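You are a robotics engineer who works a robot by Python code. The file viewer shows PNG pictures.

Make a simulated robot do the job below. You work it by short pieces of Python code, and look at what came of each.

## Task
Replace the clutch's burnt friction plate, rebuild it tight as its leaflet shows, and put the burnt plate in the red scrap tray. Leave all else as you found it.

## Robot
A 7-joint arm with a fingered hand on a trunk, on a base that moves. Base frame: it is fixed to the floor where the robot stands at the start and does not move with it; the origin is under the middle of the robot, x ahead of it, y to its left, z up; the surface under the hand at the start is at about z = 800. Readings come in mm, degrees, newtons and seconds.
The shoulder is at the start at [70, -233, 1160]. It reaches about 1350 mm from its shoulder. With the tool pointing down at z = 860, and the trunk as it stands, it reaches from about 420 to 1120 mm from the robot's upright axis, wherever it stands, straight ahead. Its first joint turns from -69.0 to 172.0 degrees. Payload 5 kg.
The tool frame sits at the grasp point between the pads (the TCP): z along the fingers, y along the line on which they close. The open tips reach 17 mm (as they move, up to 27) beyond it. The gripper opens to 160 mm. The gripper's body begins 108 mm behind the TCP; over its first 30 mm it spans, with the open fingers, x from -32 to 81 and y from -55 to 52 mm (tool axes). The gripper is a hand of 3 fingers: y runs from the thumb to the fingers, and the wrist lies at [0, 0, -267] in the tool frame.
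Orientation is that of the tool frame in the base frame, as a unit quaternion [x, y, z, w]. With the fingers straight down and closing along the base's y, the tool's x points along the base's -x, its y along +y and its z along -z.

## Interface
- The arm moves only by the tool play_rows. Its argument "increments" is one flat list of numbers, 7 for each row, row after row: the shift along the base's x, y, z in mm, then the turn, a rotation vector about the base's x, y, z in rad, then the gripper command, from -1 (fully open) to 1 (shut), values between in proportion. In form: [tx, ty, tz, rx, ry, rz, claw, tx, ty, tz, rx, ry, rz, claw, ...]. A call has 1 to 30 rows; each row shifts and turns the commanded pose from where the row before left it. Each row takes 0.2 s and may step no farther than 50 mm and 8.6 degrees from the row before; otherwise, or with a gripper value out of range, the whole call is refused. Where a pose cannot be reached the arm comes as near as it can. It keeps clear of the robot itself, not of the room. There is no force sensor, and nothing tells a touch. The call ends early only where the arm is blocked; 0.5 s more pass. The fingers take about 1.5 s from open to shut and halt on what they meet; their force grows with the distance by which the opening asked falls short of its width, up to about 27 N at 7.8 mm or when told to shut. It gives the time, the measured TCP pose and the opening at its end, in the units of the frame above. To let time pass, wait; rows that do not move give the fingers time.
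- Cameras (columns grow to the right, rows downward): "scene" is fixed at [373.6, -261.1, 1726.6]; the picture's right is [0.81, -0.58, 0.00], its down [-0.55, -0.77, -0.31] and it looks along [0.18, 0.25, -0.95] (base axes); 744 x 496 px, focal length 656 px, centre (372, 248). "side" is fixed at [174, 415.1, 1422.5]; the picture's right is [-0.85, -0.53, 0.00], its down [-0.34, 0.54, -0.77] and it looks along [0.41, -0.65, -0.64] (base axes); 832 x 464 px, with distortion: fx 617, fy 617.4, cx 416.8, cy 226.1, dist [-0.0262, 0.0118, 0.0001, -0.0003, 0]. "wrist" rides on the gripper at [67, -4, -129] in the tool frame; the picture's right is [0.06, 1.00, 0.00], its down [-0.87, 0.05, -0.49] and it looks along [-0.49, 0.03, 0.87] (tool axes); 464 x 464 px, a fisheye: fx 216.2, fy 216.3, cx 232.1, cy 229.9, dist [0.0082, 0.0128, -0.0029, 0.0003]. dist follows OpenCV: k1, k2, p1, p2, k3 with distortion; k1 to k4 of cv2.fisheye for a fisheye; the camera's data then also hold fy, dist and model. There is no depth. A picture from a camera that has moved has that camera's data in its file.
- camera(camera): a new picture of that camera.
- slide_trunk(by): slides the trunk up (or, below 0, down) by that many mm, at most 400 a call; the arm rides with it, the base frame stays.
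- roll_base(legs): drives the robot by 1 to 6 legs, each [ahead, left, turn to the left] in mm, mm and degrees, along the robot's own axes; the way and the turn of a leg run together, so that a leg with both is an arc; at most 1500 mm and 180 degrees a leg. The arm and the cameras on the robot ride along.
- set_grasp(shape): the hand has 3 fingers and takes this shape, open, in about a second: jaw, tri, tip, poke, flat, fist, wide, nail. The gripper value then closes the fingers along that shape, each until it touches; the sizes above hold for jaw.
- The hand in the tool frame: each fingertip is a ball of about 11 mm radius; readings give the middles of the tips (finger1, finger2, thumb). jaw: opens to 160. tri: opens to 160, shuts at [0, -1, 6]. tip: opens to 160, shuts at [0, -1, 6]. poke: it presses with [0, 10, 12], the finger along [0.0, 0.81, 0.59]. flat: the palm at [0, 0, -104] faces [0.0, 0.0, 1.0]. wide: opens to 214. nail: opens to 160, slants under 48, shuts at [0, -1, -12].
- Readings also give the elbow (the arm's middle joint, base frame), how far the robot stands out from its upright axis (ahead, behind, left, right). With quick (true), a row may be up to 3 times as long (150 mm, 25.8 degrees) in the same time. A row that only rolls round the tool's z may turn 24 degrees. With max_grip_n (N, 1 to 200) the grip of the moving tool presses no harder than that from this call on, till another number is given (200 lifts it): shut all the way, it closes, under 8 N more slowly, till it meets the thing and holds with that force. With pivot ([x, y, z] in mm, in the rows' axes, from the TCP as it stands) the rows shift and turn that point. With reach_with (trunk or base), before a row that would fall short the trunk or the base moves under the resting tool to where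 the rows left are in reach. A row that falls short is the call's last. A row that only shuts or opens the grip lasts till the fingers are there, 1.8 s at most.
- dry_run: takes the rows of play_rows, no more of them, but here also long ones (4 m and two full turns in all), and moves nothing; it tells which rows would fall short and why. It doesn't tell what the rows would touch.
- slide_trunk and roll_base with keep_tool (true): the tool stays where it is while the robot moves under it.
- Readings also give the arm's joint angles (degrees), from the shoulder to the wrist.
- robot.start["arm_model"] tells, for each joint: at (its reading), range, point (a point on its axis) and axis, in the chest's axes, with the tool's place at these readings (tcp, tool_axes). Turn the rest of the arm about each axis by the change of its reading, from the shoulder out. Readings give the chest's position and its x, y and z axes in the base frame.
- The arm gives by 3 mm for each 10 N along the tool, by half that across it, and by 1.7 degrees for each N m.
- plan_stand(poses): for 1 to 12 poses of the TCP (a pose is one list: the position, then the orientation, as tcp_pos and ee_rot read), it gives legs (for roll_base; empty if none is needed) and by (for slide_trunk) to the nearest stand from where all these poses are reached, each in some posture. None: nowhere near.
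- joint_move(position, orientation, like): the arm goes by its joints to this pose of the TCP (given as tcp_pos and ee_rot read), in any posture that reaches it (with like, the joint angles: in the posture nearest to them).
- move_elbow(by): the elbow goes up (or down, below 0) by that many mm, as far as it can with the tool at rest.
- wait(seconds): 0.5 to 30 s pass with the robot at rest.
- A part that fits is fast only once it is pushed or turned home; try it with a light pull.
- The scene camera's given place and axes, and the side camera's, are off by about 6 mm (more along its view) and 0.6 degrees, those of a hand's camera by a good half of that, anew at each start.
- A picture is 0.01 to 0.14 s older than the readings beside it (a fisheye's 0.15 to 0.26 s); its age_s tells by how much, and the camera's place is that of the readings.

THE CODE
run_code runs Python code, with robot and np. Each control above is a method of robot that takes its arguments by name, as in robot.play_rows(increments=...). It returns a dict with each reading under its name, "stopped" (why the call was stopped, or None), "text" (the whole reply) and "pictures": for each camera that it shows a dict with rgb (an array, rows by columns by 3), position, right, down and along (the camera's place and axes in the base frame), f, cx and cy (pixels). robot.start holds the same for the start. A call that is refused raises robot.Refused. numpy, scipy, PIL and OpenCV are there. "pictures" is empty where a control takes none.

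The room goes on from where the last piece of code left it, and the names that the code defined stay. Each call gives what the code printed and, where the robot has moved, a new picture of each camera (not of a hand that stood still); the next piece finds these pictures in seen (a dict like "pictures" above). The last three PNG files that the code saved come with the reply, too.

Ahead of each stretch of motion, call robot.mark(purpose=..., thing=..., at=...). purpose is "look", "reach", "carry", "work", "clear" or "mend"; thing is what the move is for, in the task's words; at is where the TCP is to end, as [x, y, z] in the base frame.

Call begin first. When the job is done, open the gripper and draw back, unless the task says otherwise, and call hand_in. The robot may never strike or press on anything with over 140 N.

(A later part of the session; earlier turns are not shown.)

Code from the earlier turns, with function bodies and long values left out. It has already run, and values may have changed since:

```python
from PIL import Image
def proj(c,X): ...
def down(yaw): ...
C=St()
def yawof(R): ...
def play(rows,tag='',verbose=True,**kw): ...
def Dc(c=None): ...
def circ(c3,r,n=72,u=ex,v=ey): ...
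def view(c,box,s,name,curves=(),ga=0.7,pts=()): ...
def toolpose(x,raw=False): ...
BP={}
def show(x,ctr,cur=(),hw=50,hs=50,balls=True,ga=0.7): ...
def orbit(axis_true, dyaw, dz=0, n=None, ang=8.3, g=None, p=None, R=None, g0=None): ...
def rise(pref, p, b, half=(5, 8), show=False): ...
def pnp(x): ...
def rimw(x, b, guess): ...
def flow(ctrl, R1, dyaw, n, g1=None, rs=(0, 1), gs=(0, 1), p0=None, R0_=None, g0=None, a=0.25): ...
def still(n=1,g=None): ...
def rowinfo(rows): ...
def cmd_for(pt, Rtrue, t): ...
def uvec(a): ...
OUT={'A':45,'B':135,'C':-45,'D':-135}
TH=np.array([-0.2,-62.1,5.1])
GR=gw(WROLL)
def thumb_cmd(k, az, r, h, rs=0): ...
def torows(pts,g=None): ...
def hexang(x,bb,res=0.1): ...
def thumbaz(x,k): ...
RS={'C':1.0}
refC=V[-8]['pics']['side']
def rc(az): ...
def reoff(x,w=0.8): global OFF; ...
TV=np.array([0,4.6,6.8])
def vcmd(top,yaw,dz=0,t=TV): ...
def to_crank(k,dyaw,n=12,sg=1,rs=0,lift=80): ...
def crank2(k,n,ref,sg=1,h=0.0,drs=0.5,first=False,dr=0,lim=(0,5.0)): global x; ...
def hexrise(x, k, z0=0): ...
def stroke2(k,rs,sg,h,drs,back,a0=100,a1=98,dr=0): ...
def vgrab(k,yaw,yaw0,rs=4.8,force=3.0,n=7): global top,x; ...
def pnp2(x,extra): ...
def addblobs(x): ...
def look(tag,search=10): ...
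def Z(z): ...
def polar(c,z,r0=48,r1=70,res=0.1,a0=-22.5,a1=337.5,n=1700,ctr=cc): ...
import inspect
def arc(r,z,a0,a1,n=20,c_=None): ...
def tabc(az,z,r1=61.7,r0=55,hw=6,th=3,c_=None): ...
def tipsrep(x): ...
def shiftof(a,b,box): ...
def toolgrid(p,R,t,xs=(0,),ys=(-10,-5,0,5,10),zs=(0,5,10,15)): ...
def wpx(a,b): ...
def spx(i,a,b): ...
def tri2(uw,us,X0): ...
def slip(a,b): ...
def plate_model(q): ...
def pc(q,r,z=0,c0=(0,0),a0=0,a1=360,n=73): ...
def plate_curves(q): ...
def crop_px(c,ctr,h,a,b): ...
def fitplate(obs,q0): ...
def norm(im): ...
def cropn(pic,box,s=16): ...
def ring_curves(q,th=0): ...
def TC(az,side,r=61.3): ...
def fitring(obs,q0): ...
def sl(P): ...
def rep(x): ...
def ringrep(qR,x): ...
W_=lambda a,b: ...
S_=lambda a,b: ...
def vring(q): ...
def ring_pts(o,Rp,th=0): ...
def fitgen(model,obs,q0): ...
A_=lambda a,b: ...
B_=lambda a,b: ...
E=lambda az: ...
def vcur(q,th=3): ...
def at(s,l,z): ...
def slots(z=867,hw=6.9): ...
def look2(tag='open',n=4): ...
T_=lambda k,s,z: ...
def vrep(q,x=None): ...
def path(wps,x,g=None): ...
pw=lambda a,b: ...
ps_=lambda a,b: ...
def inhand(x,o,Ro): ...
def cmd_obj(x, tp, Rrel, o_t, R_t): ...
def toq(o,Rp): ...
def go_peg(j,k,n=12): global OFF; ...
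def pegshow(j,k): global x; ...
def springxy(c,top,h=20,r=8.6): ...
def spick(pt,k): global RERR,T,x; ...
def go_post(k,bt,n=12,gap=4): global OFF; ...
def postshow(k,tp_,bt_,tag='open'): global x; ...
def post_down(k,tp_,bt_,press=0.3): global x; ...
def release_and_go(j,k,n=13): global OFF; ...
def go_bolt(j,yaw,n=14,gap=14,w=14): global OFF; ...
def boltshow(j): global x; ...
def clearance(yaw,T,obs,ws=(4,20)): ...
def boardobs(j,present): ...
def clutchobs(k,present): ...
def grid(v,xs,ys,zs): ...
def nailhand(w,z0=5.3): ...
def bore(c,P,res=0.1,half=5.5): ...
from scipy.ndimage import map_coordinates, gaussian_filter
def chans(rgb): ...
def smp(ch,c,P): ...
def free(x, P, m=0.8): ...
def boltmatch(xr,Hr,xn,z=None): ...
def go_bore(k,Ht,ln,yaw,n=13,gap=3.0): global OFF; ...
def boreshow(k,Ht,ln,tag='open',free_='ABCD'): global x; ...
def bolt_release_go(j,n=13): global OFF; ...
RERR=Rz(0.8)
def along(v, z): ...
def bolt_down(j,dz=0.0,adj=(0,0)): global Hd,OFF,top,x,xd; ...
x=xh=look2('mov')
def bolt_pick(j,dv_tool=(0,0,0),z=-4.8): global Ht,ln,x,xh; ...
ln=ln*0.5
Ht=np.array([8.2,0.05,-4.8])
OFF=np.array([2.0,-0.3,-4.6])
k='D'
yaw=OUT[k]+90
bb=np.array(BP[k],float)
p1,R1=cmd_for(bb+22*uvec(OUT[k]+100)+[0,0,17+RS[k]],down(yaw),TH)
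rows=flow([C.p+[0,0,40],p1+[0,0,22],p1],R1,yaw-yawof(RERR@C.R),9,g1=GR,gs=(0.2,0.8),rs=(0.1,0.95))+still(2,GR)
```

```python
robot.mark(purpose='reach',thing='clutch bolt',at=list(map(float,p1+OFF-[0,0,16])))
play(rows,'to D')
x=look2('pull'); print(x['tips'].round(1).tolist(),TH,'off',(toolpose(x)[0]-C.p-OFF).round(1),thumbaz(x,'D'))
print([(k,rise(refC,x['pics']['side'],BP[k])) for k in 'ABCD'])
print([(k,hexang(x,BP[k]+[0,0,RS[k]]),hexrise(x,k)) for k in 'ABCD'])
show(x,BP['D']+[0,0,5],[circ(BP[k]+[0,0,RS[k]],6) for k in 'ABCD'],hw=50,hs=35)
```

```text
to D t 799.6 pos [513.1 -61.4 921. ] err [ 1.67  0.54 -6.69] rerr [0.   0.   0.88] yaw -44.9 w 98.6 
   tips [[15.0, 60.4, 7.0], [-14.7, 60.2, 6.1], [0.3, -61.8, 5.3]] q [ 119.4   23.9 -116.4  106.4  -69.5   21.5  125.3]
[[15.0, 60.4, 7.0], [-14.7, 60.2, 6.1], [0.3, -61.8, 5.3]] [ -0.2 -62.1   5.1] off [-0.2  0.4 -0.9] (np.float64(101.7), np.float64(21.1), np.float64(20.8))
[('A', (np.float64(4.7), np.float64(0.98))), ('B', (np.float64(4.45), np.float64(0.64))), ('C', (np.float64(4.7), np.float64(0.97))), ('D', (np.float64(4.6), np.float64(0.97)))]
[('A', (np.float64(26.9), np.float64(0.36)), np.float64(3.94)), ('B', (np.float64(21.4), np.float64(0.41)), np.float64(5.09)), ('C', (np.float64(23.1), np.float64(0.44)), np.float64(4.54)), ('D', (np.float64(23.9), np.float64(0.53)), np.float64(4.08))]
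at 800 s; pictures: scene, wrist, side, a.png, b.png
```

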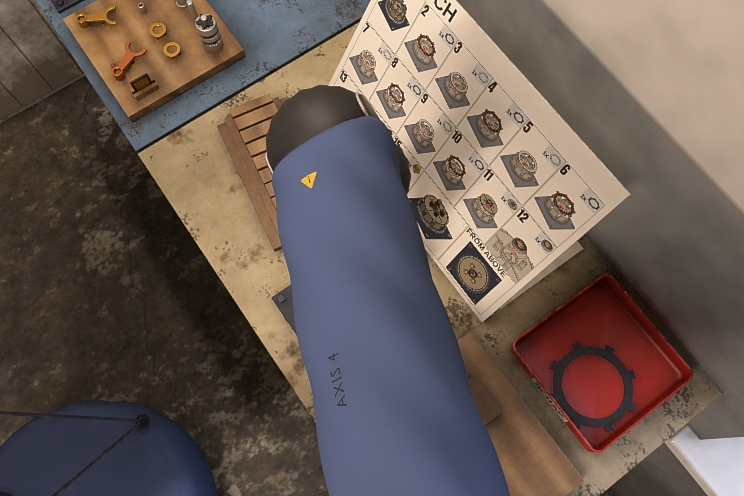

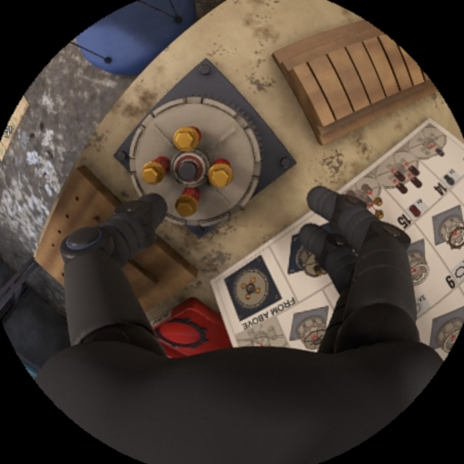

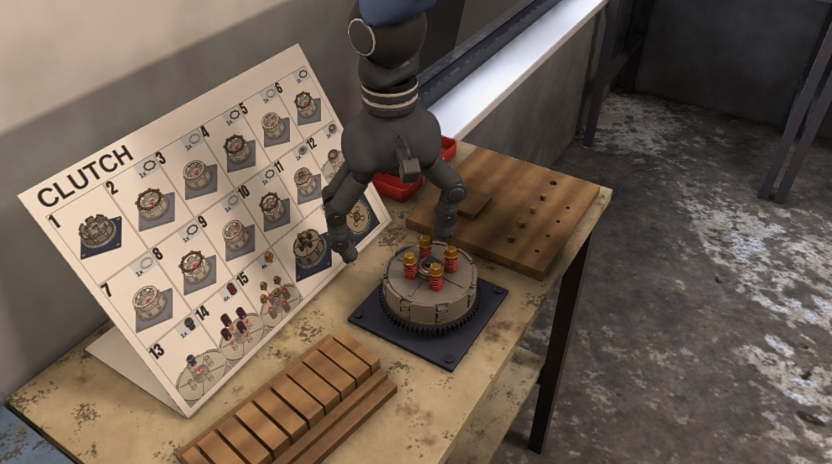

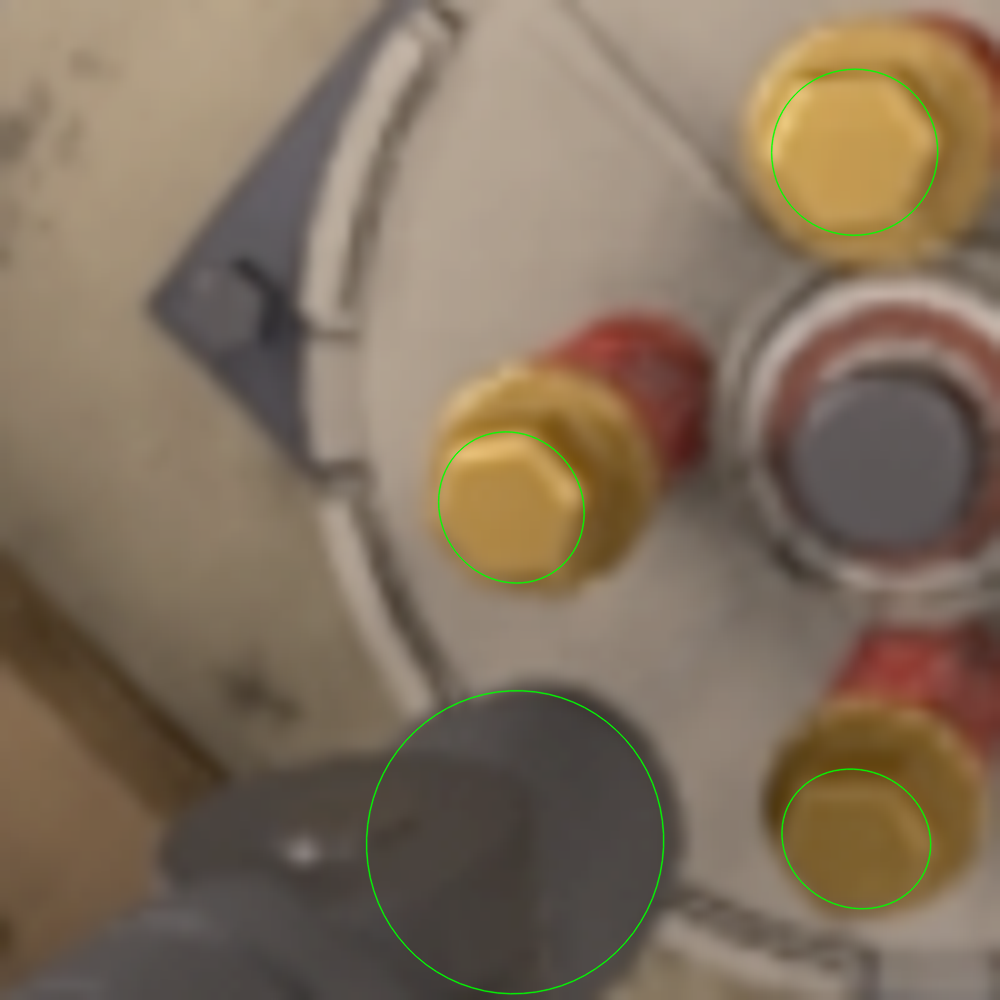

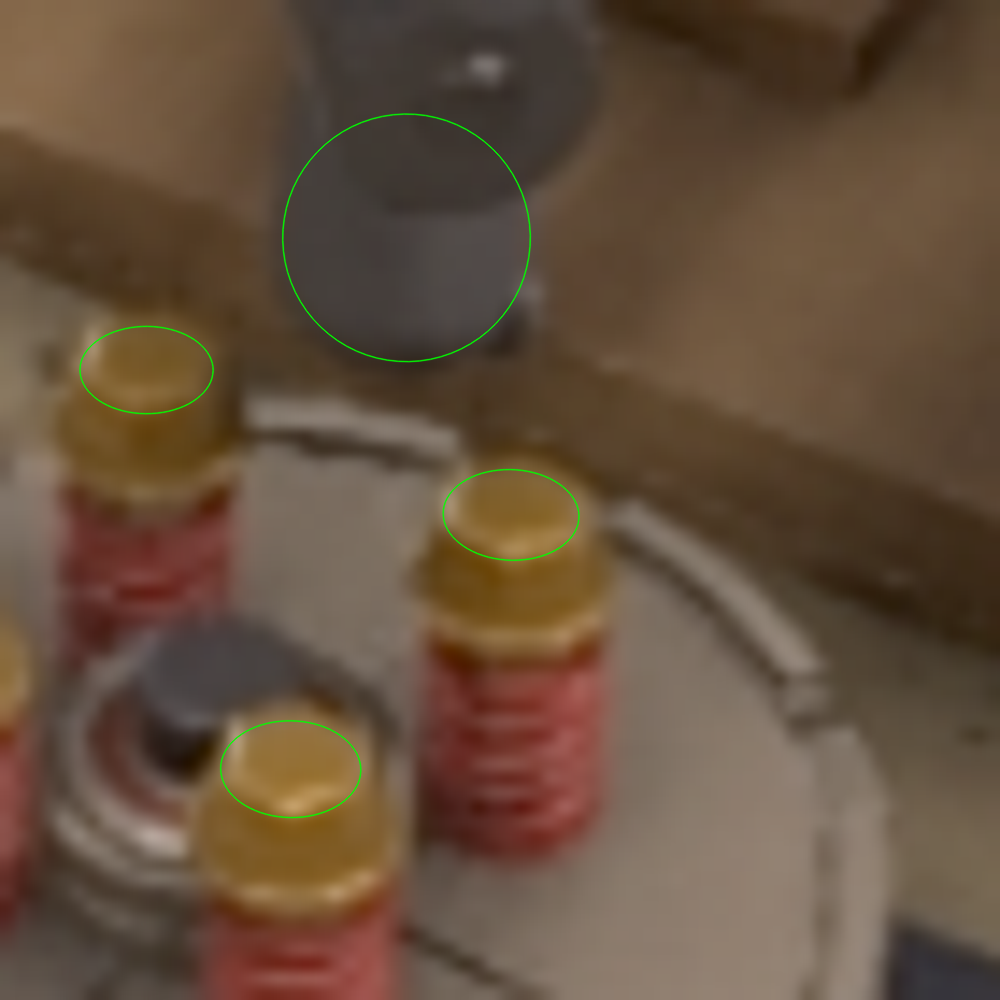

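```python
reoff(x,0.8); x0D=x
robot.mark(purpose='work',thing='clutch bolt',at=list(map(float,thumb_cmd('D',-100,22,0.5,4.5)+OFF)))
crank2('D',2,refC,sg=-1,h=0.6,drs=0.3,first=True,dr=0.6)
show(x,BP['D']+[0,0,5],[circ(BP[k]+[0,0,RS[k]],6) for k in 'ABCD'],hw=50,hs=35)
```

```text
rs 4.2 thumb -103.3 21.8 7.4 hex 40.8 0.41 off [1.  0.1 2. ] pos [0.5 0.7 2.5] side 7.55 0.65 wrist 5.85 outline 1.56
at 806 s; pictures: scene, wrist, side, a.png, b.png
```

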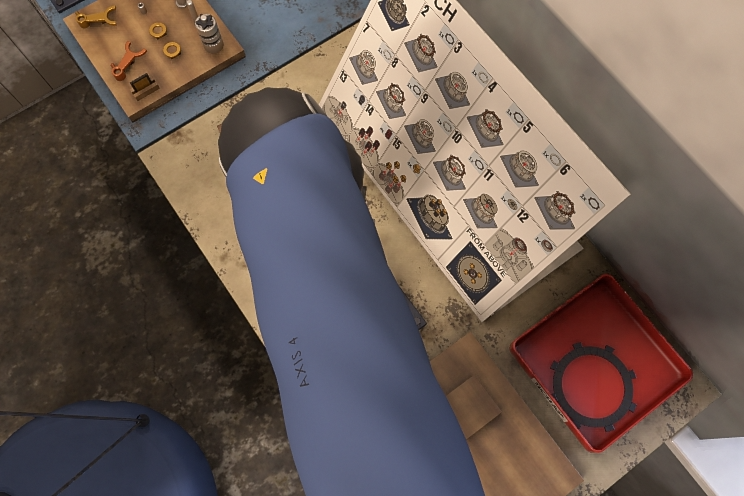

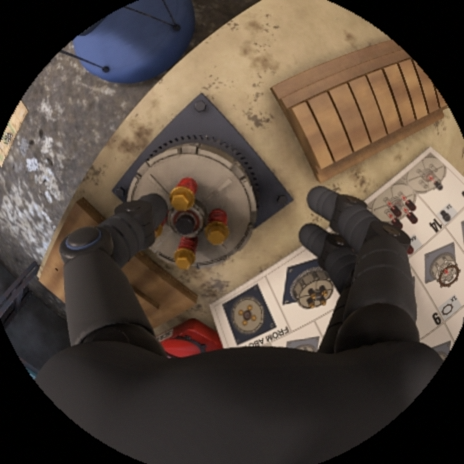

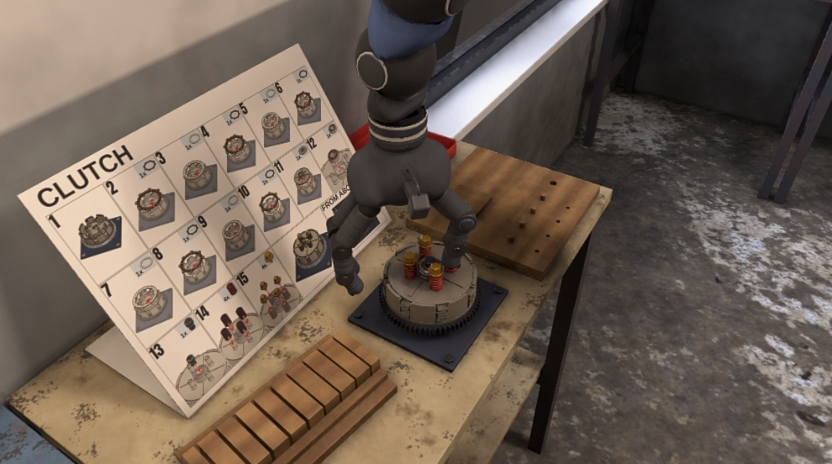

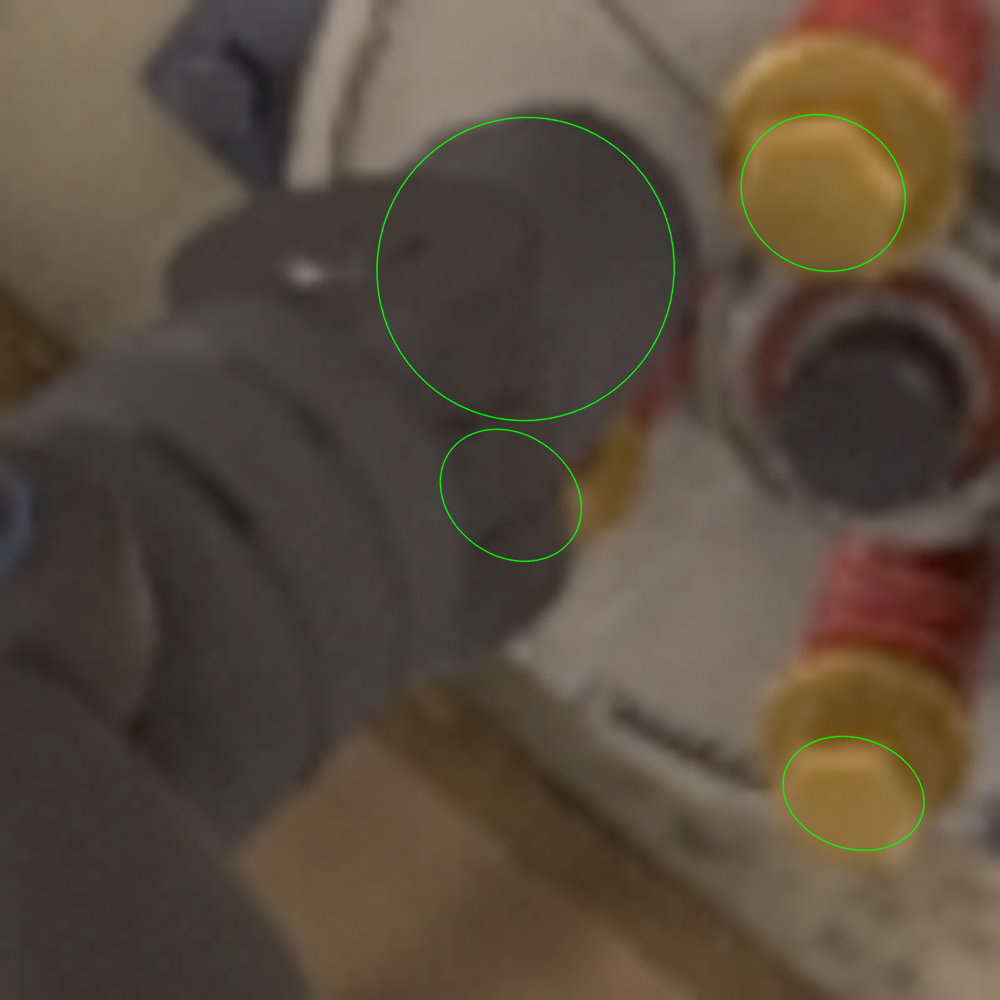

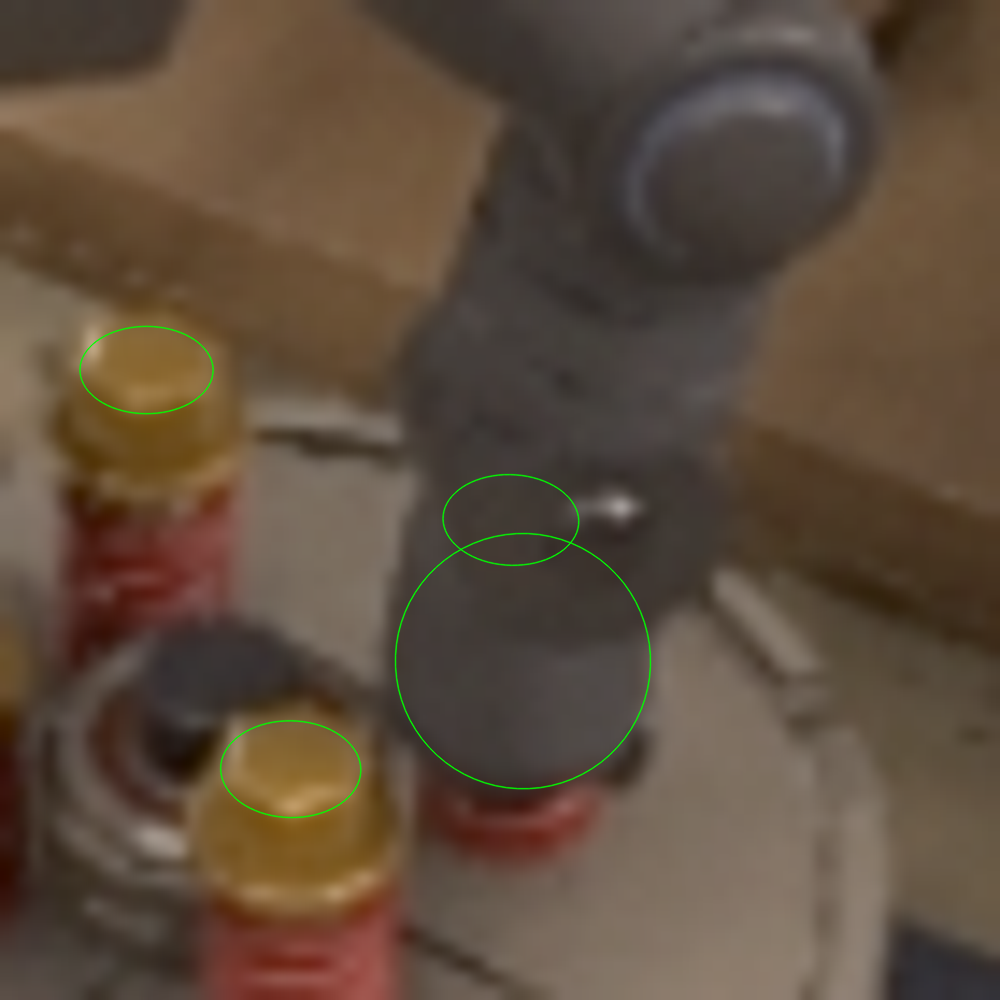

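```python
print(OFF)
def backpts(k,rs,h,sg=-1,a0=100): return [thumb_cmd(k,sg*a,r_,h+0.5,rs) for a,r_ in ((60,25.5),(12,25.5),(-36,25.5),(-78,24.5),(-a0-2,21.5))]
def fwdpts(k,rs,h,drs,dr,sg=-1,a0=100,a1=98):
    P_=[thumb_cmd(k,-sg*(a0-1),rc(a0)+0.4+dr,h,rs)]
    for a in (-78,-52,-25,2,29,56,80,a1): P_.append(thumb_cmd(k,sg*a,rc(a)+dr,h,rs+sg*drs*(a+a0)/(a0+a1)))
    return P_+[thumb_cmd(k,sg*(a1+2),22,h+0.5,rs+sg*drs)]
def cranklook(k,w=0.6):
    global x
    bb=np.array(BP[k],float); x=look2('pull'); r_=rise(refC,x['pics']['side'],bb)
    print('rs %.1f'%RS[k],'thumb',*thumbaz(x,k),'hex',*hexang(x,bb+[0,0,RS[k]]),'off',(toolpose(x)[0]-C.p-OFF).round(1),'pos',(x['pos']-C.p-OFF).round(1),'side',*r_,'wrist',round(rimw(x,bb,RS[k])+8,2),'outline',hexrise(x,k),len(x['obs']))
    reoff(x,w); show(x,bb+[0,0,2],[circ(bb+[0,0,RS[k]],6)],hw=30,hs=22,balls=False); return r_
play(torows(backpts('D',RS['D'],0.5))+still(2),'back',verbose=False); cranklook('D')
```

```text
[ 2.64  0.14 -3.71]
rs 4.2 thumb 101.5 21.4 4.4 hex 24.9 0.51 off [-0.3 -0.5 -1.1] pos [-0.5  0.8 -1.2] side 3.85 0.95 wrist 4.0 outline 3.89 41
at 808 s; pictures: scene, wrist, side, a.png, b.png
```

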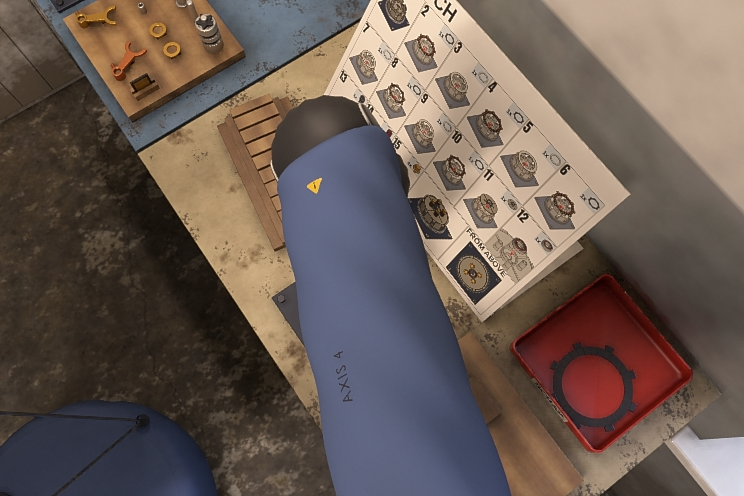

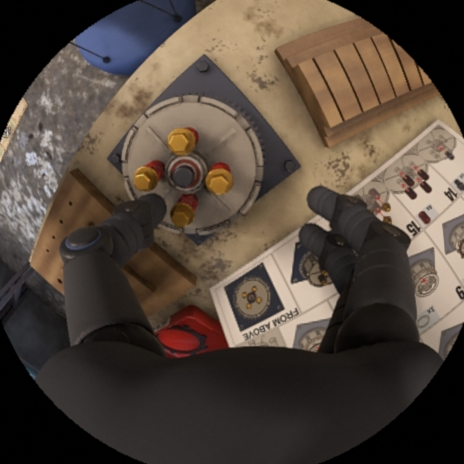

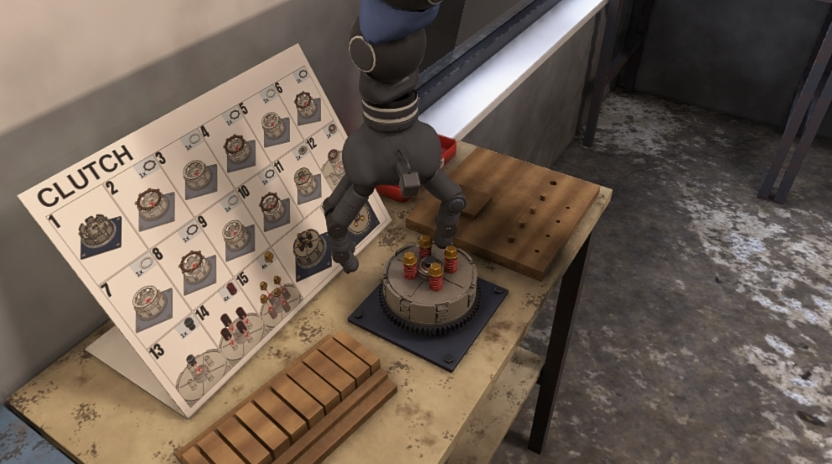

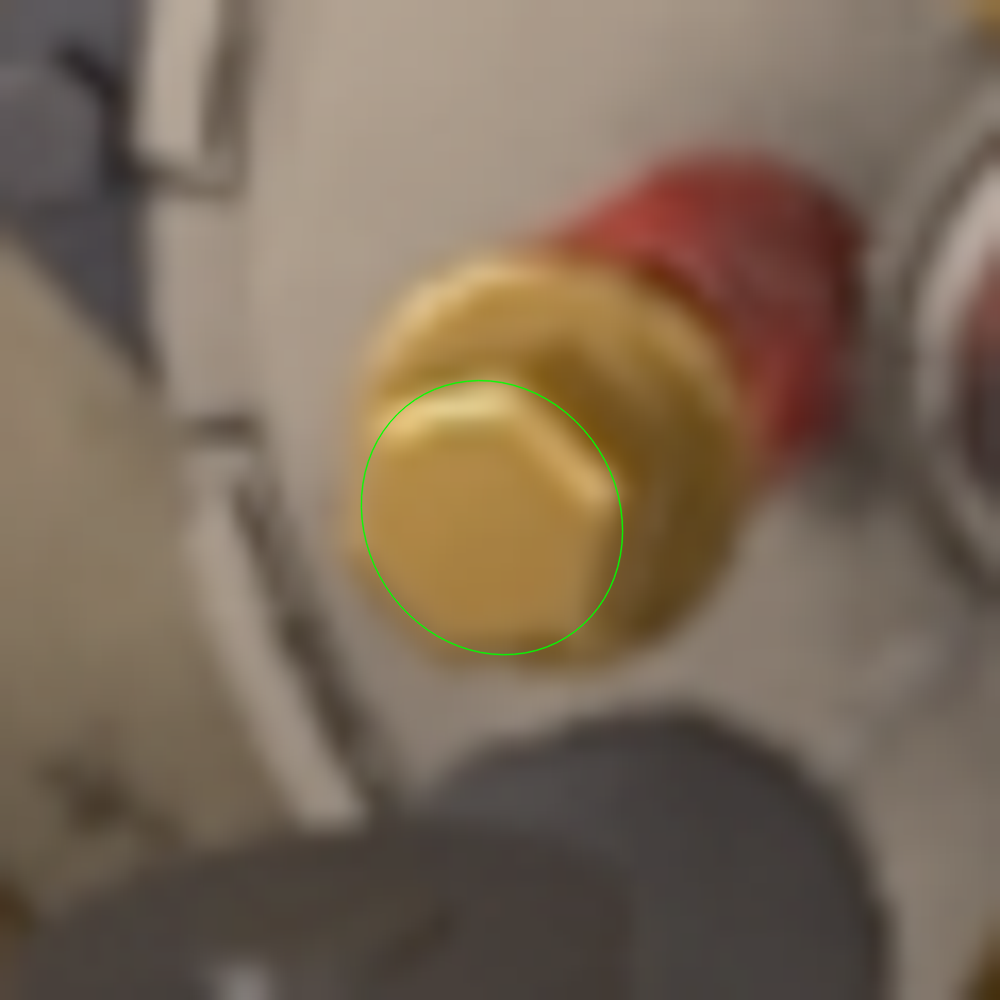

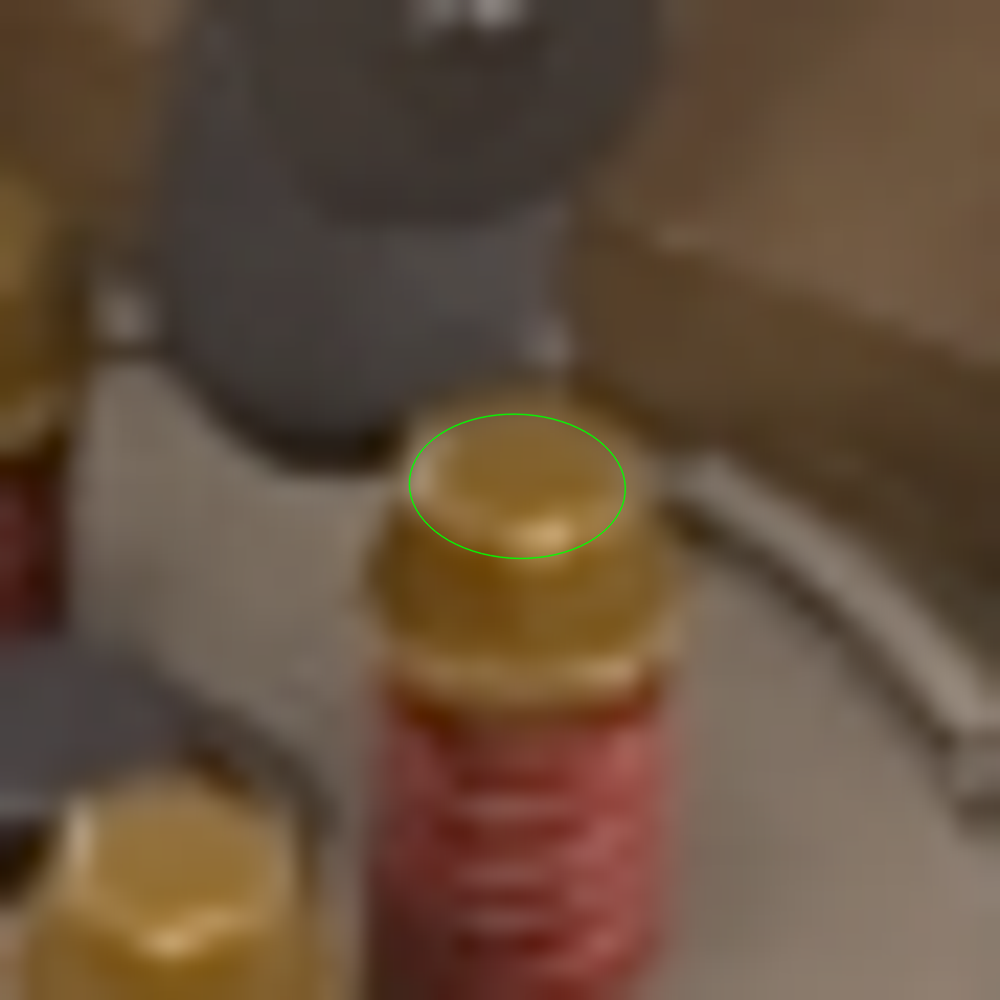

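```python
def rise2(pref,p,b,zr=(-11.5,-4),half=3.5):
    # shift of the flange's near rim in the side picture
    d=Dc(); u=proj(d,b)[0]; k=proj(d,b+[0,0,1])[0]-proj(d,b)[0]
    a,c_=np.meshgrid(np.arange(-half,half+.1,.5),np.arange(4.0,12.1,.5))
    def smp(p_,dz):
        im=p_['rgb'].astype(float); o=np.stack([map_coordinates(im[...,j],[u[1]+c_+k[1]*dz,u[0]+a+k[0]*dz],order=3) for j in range(3)],-1)
        o=(o[...,1]/(o[...,0]+1)).mean(1); o=o-o.mean(0); return (o/np.linalg.norm(o)).ravel()
    r0=smp(pref,0); zs=np.arange(-3,8,0.05); sc=[smp(p,z)@r0 for z in zs]; j=int(np.argmax(sc)); return round(zs[j],2),round(sc[j],2)
for xx in (x0D,x): print([(k,)+rise2(refC,xx['pics']['side'],BP[k]) for k in 'ABCD'])
d0=Dc(x0D['pics']['side']); d1=Dc(x['pics']['side']); dr_=Dc(refC); u=proj(d1,BP['D'])[0].round().astype(int); box=(u[0]-10,u[1]-10,u[0]+10,u[1]+20)
Image.fromarray(np.hstack([view(d,box,22,None,[],0.6) for d in (dr_,d0,d1)])).save('b.png')
```

```text
[('A', np.float64(4.35), np.float64(0.98)), ('B', np.float64(0.35), np.float64(0.92)), ('C', np.float64(3.85), np.float64(0.98)), ('D', np.float64(4.6), np.float64(1.0))]
[('A', np.float64(4.35), np.float64(0.98)), ('B', np.float64(0.3), np.float64(0.92)), ('C', np.float64(4.45), np.float64(0.99)), ('D', np.float64(4.15), np.float64(0.99))]
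at 808 s; pictures: b.png
```

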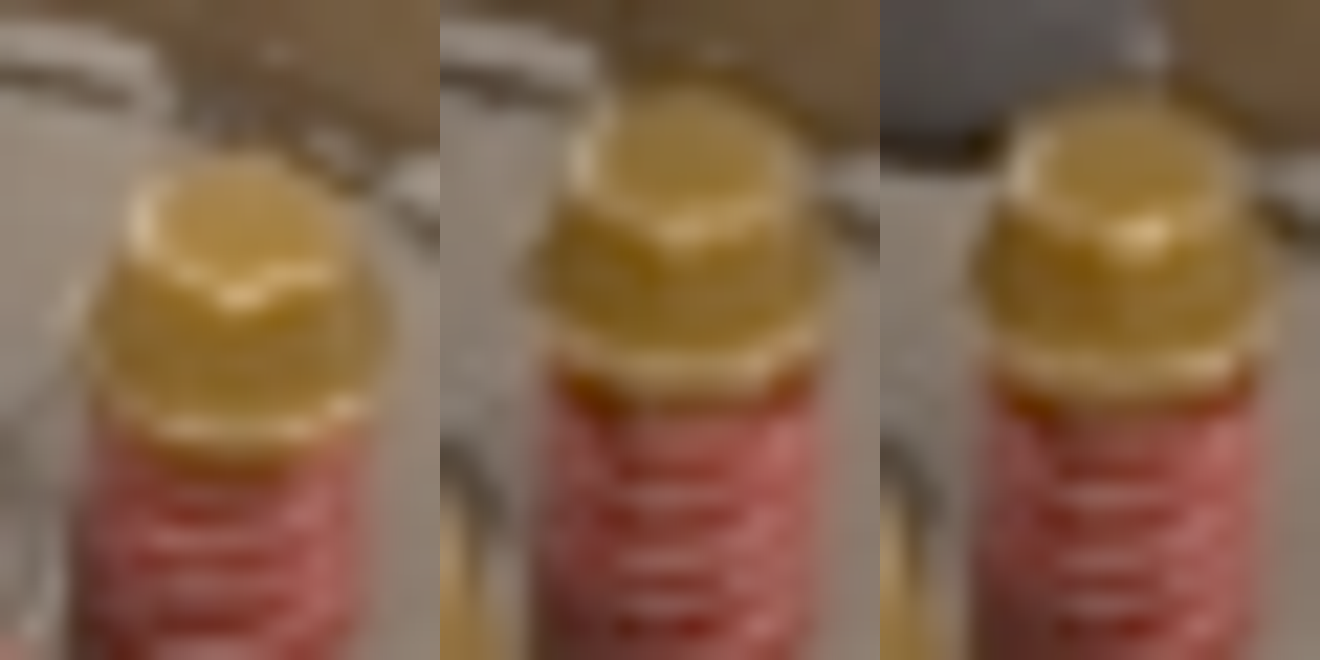

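```python
def crank3(k,n,h=0.3,drs=0.3,dr=0.0,last_back=True,lim=0.0):
    pts=[]
    for j in range(n):
        d_=min(drs,RS[k]-lim); pts+=fwdpts(k,RS[k],h,d_,dr); RS[k]=float(RS[k]-d_)
        if last_back or j<n-1: pts+=backpts(k,RS[k],h)
    robot.mark(purpose='work',thing='clutch bolt',at=list(map(float,pts[-1]+OFF)))
    rows=torows(pts)+still(2)
    m=int(np.ceil(len(rows)/30)); s=int(np.ceil(len(rows)/m))
    # cut the calls where the thumb is off the bolt
    cuts=[0]; 
    while len(rows)-cuts[-1]>30:
        c=max(i for i in range(cuts[-1]+1,cuts[-1]+31) if i%15 in (0,10,11,12,13,14)); cuts.append(c)
    cuts.append(len(rows))
    for a_,b_ in zip(cuts[:-1],cuts[1:]): play(rows[a_:b_],'crank',verbose=False)
    r_=cranklook(k); print('rise2',*rise2(refC,x['pics']['side'],BP[k]))
RS['D']=4.2
crank3('D',6,h=0.4,drs=0.3,dr=0.3)
```

```text
rs 2.4 thumb 100.1 20.9 5.9 hex 18.4 0.55 off [-1.  -0.7  2.4] pos [-1.3 -0.2  2.3] side 2.8 0.96 wrist 2.85 outline 2.61 39
rise2 3.15 1.0
at 828 s; pictures: scene, wrist, side, a.png, b.png
```

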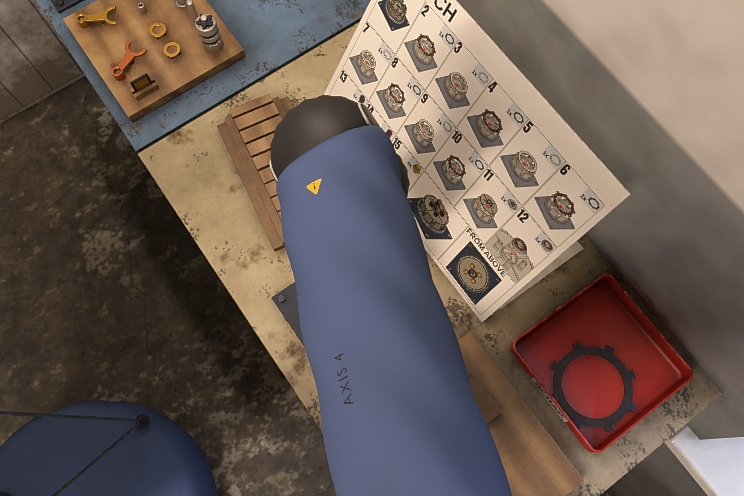

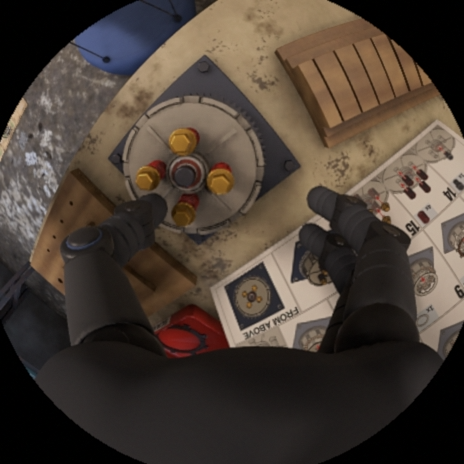

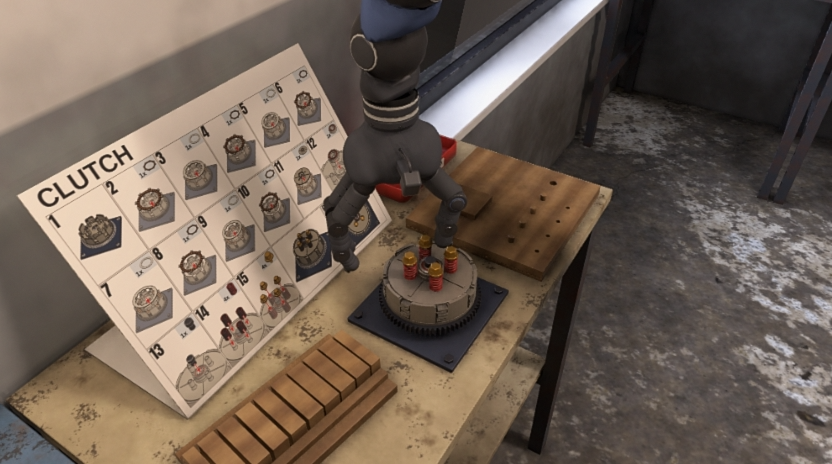

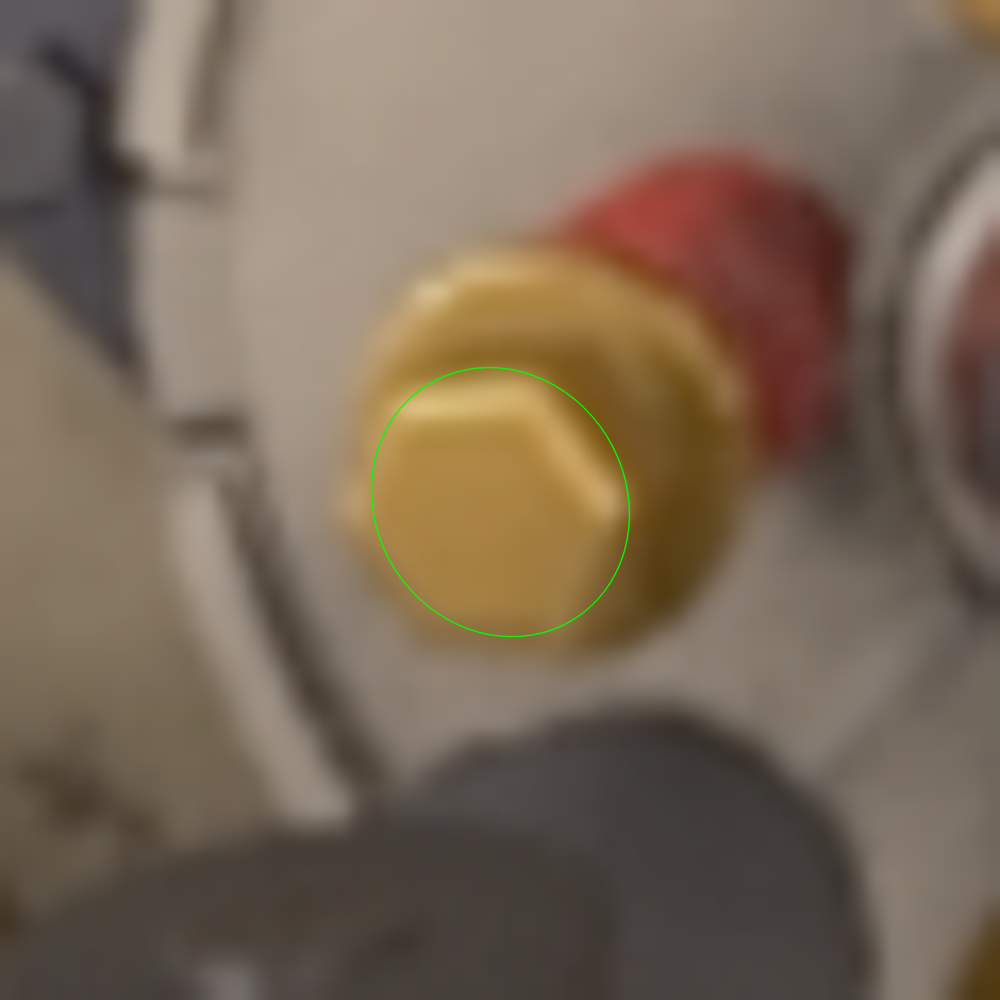

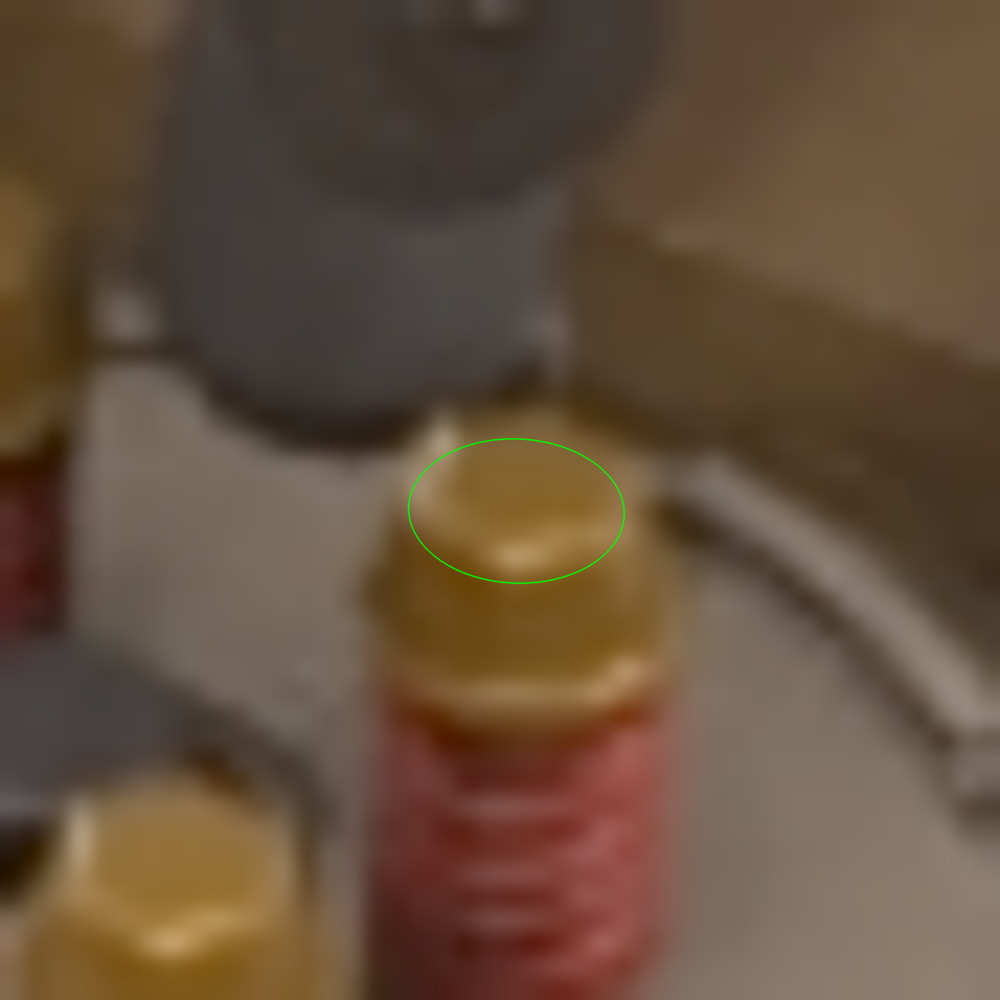

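```python
reoff(x,1.0); RS['D']=3.0
def crank4(k,n=2,h=0.3,drs=0.3,dr=0.0,lim=0.0,last_back=True):
    # two strokes in one call, then a look while the thumb is off the bolt
    pts=[]
    for j in range(n):
        d_=min(drs,RS[k]-lim); pts+=fwdpts(k,RS[k],h,d_,dr); RS[k]=float(RS[k]-d_)
        if last_back or j<n-1: pts+=backpts(k,RS[k],h)
    robot.mark(purpose='work',thing='clutch bolt',at=list(map(float,pts[-1]+OFF)))
    play(torows(pts),'crank',verbose=False)
    r_=cranklook(k,0.7); r2=rise2(refC,x['pics']['side'],BP[k]); print('   rise2',*r2); return r_,r2
for i in range(2): crank4('D')
```

```text
rs 2.4 thumb 98.2 21.1 3.1 hex 24.0 0.52 off [-1.3 -1.3 -0.5] pos [-1.7 -0.2 -0.3] side 2.0 0.96 wrist 2.4 outline 2.02 42
   rise2 2.45 1.0
rs 1.8 thumb 101.2 21.5 3.5 hex 19.7 0.58 off [-0.9 -1.3  0.7] pos [-0.1  1.1  1.5] side 1.15 0.96 wrist 1.55 outline 1.29 41
   rise2 1.75 0.99
at 840 s; pictures: scene, wrist, side, a.png, b.png
```

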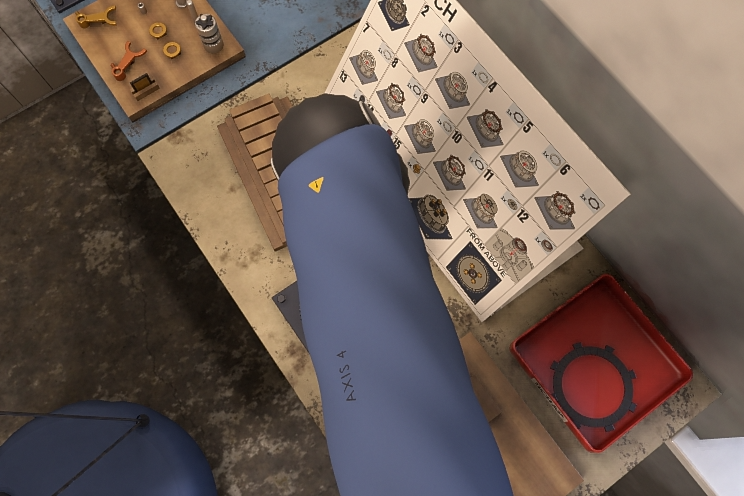

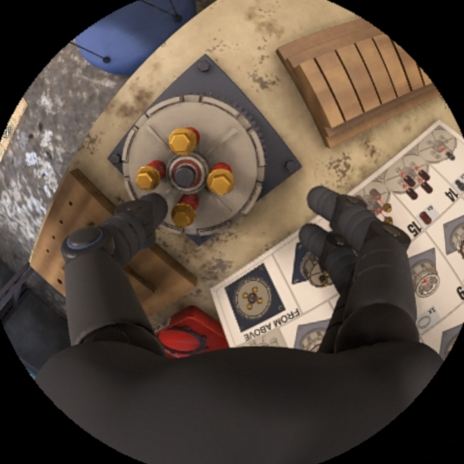

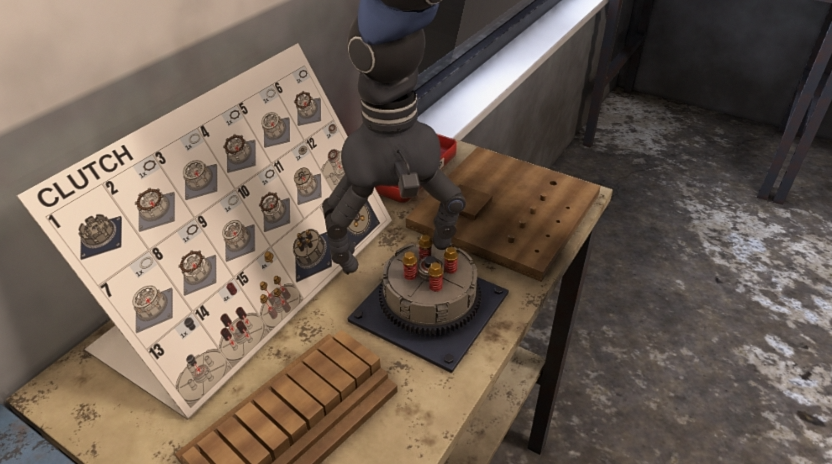

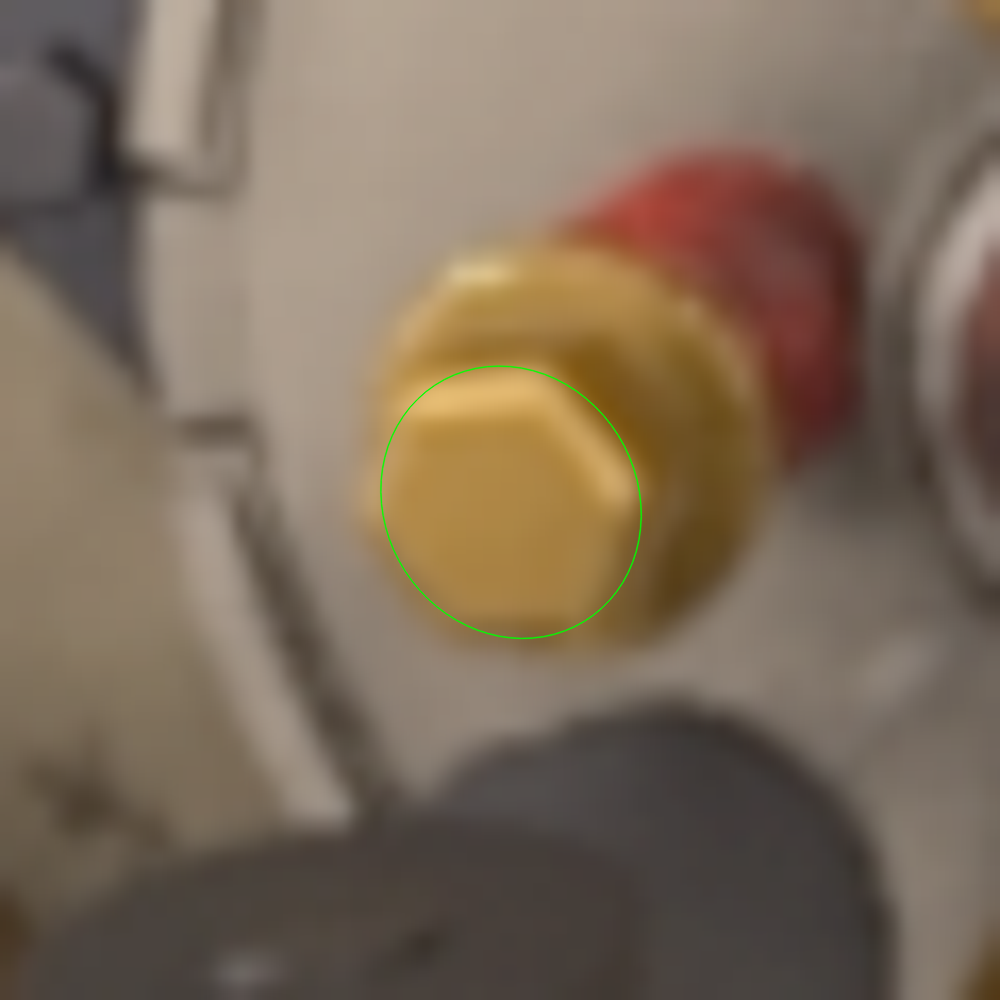

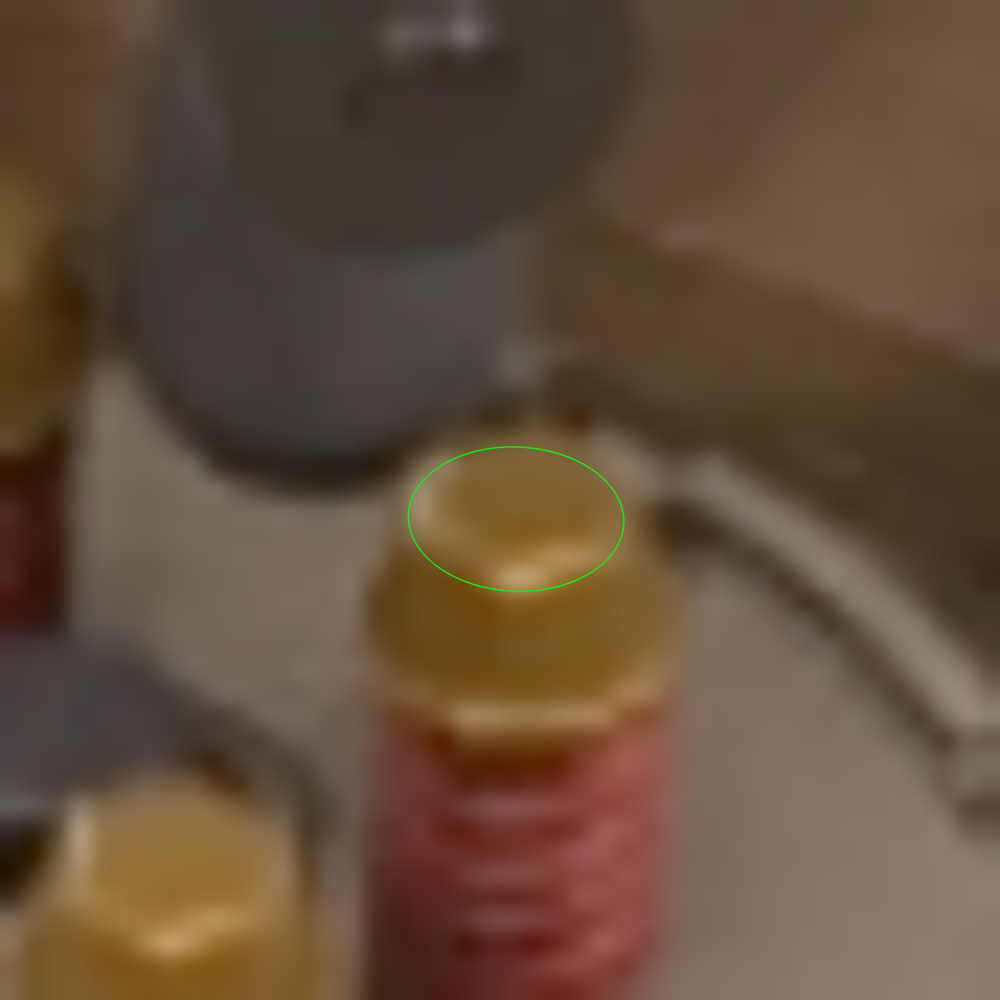

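```python
def backpts(k,rs,h,sg=-1,a0=100): return [thumb_cmd(k,sg*a,r_,h+0.5,rs) for a,r_ in ((56,26),(0,26.5),(-56,26),(-a0-2,21.5))]
def crank4(k,n=2,h=0.3,drs=0.36,dr=0.0,lim=0.0):
    pts=[]
    for j in range(n):
        d_=min(drs,RS[k]-lim); pts+=fwdpts(k,RS[k],h,d_,dr); RS[k]=float(RS[k]-d_); pts+=backpts(k,RS[k],h)
    robot.mark(purpose='work',thing='clutch bolt',at=list(map(float,pts[-1]+OFF)))
    play(torows(pts)+still(2),'crank',verbose=False)
    r_=cranklook(k,0.8); r2=rise2(refC,x['pics']['side'],BP[k]); print('   rise2',*r2); return r_,r2
OFF=OFF+[0.3,0.6,0]; RS['D']=1.5
for i in range(2): crank4('D')
```

```text
rs 0.8 thumb 103.7 22.4 2.9 hex 19.6 0.54 off [ 2.  -0.1  1.3] pos [1.3 0.8 0.2] side 0.55 0.98 wrist 0.63 outline 0.54 40
   rise2 0.75 0.98
rs 0.1 thumb 99.2 21.8 2.0 hex 23.0 0.54 off [-0.6 -1.4  1.4] pos [-0.7 -0.6  1.2] side -0.1 0.98 wrist 0.26 outline -0.0 41
   rise2 0.35 0.98
at 853 s; pictures: scene, wrist, side, a.png, b.png
```

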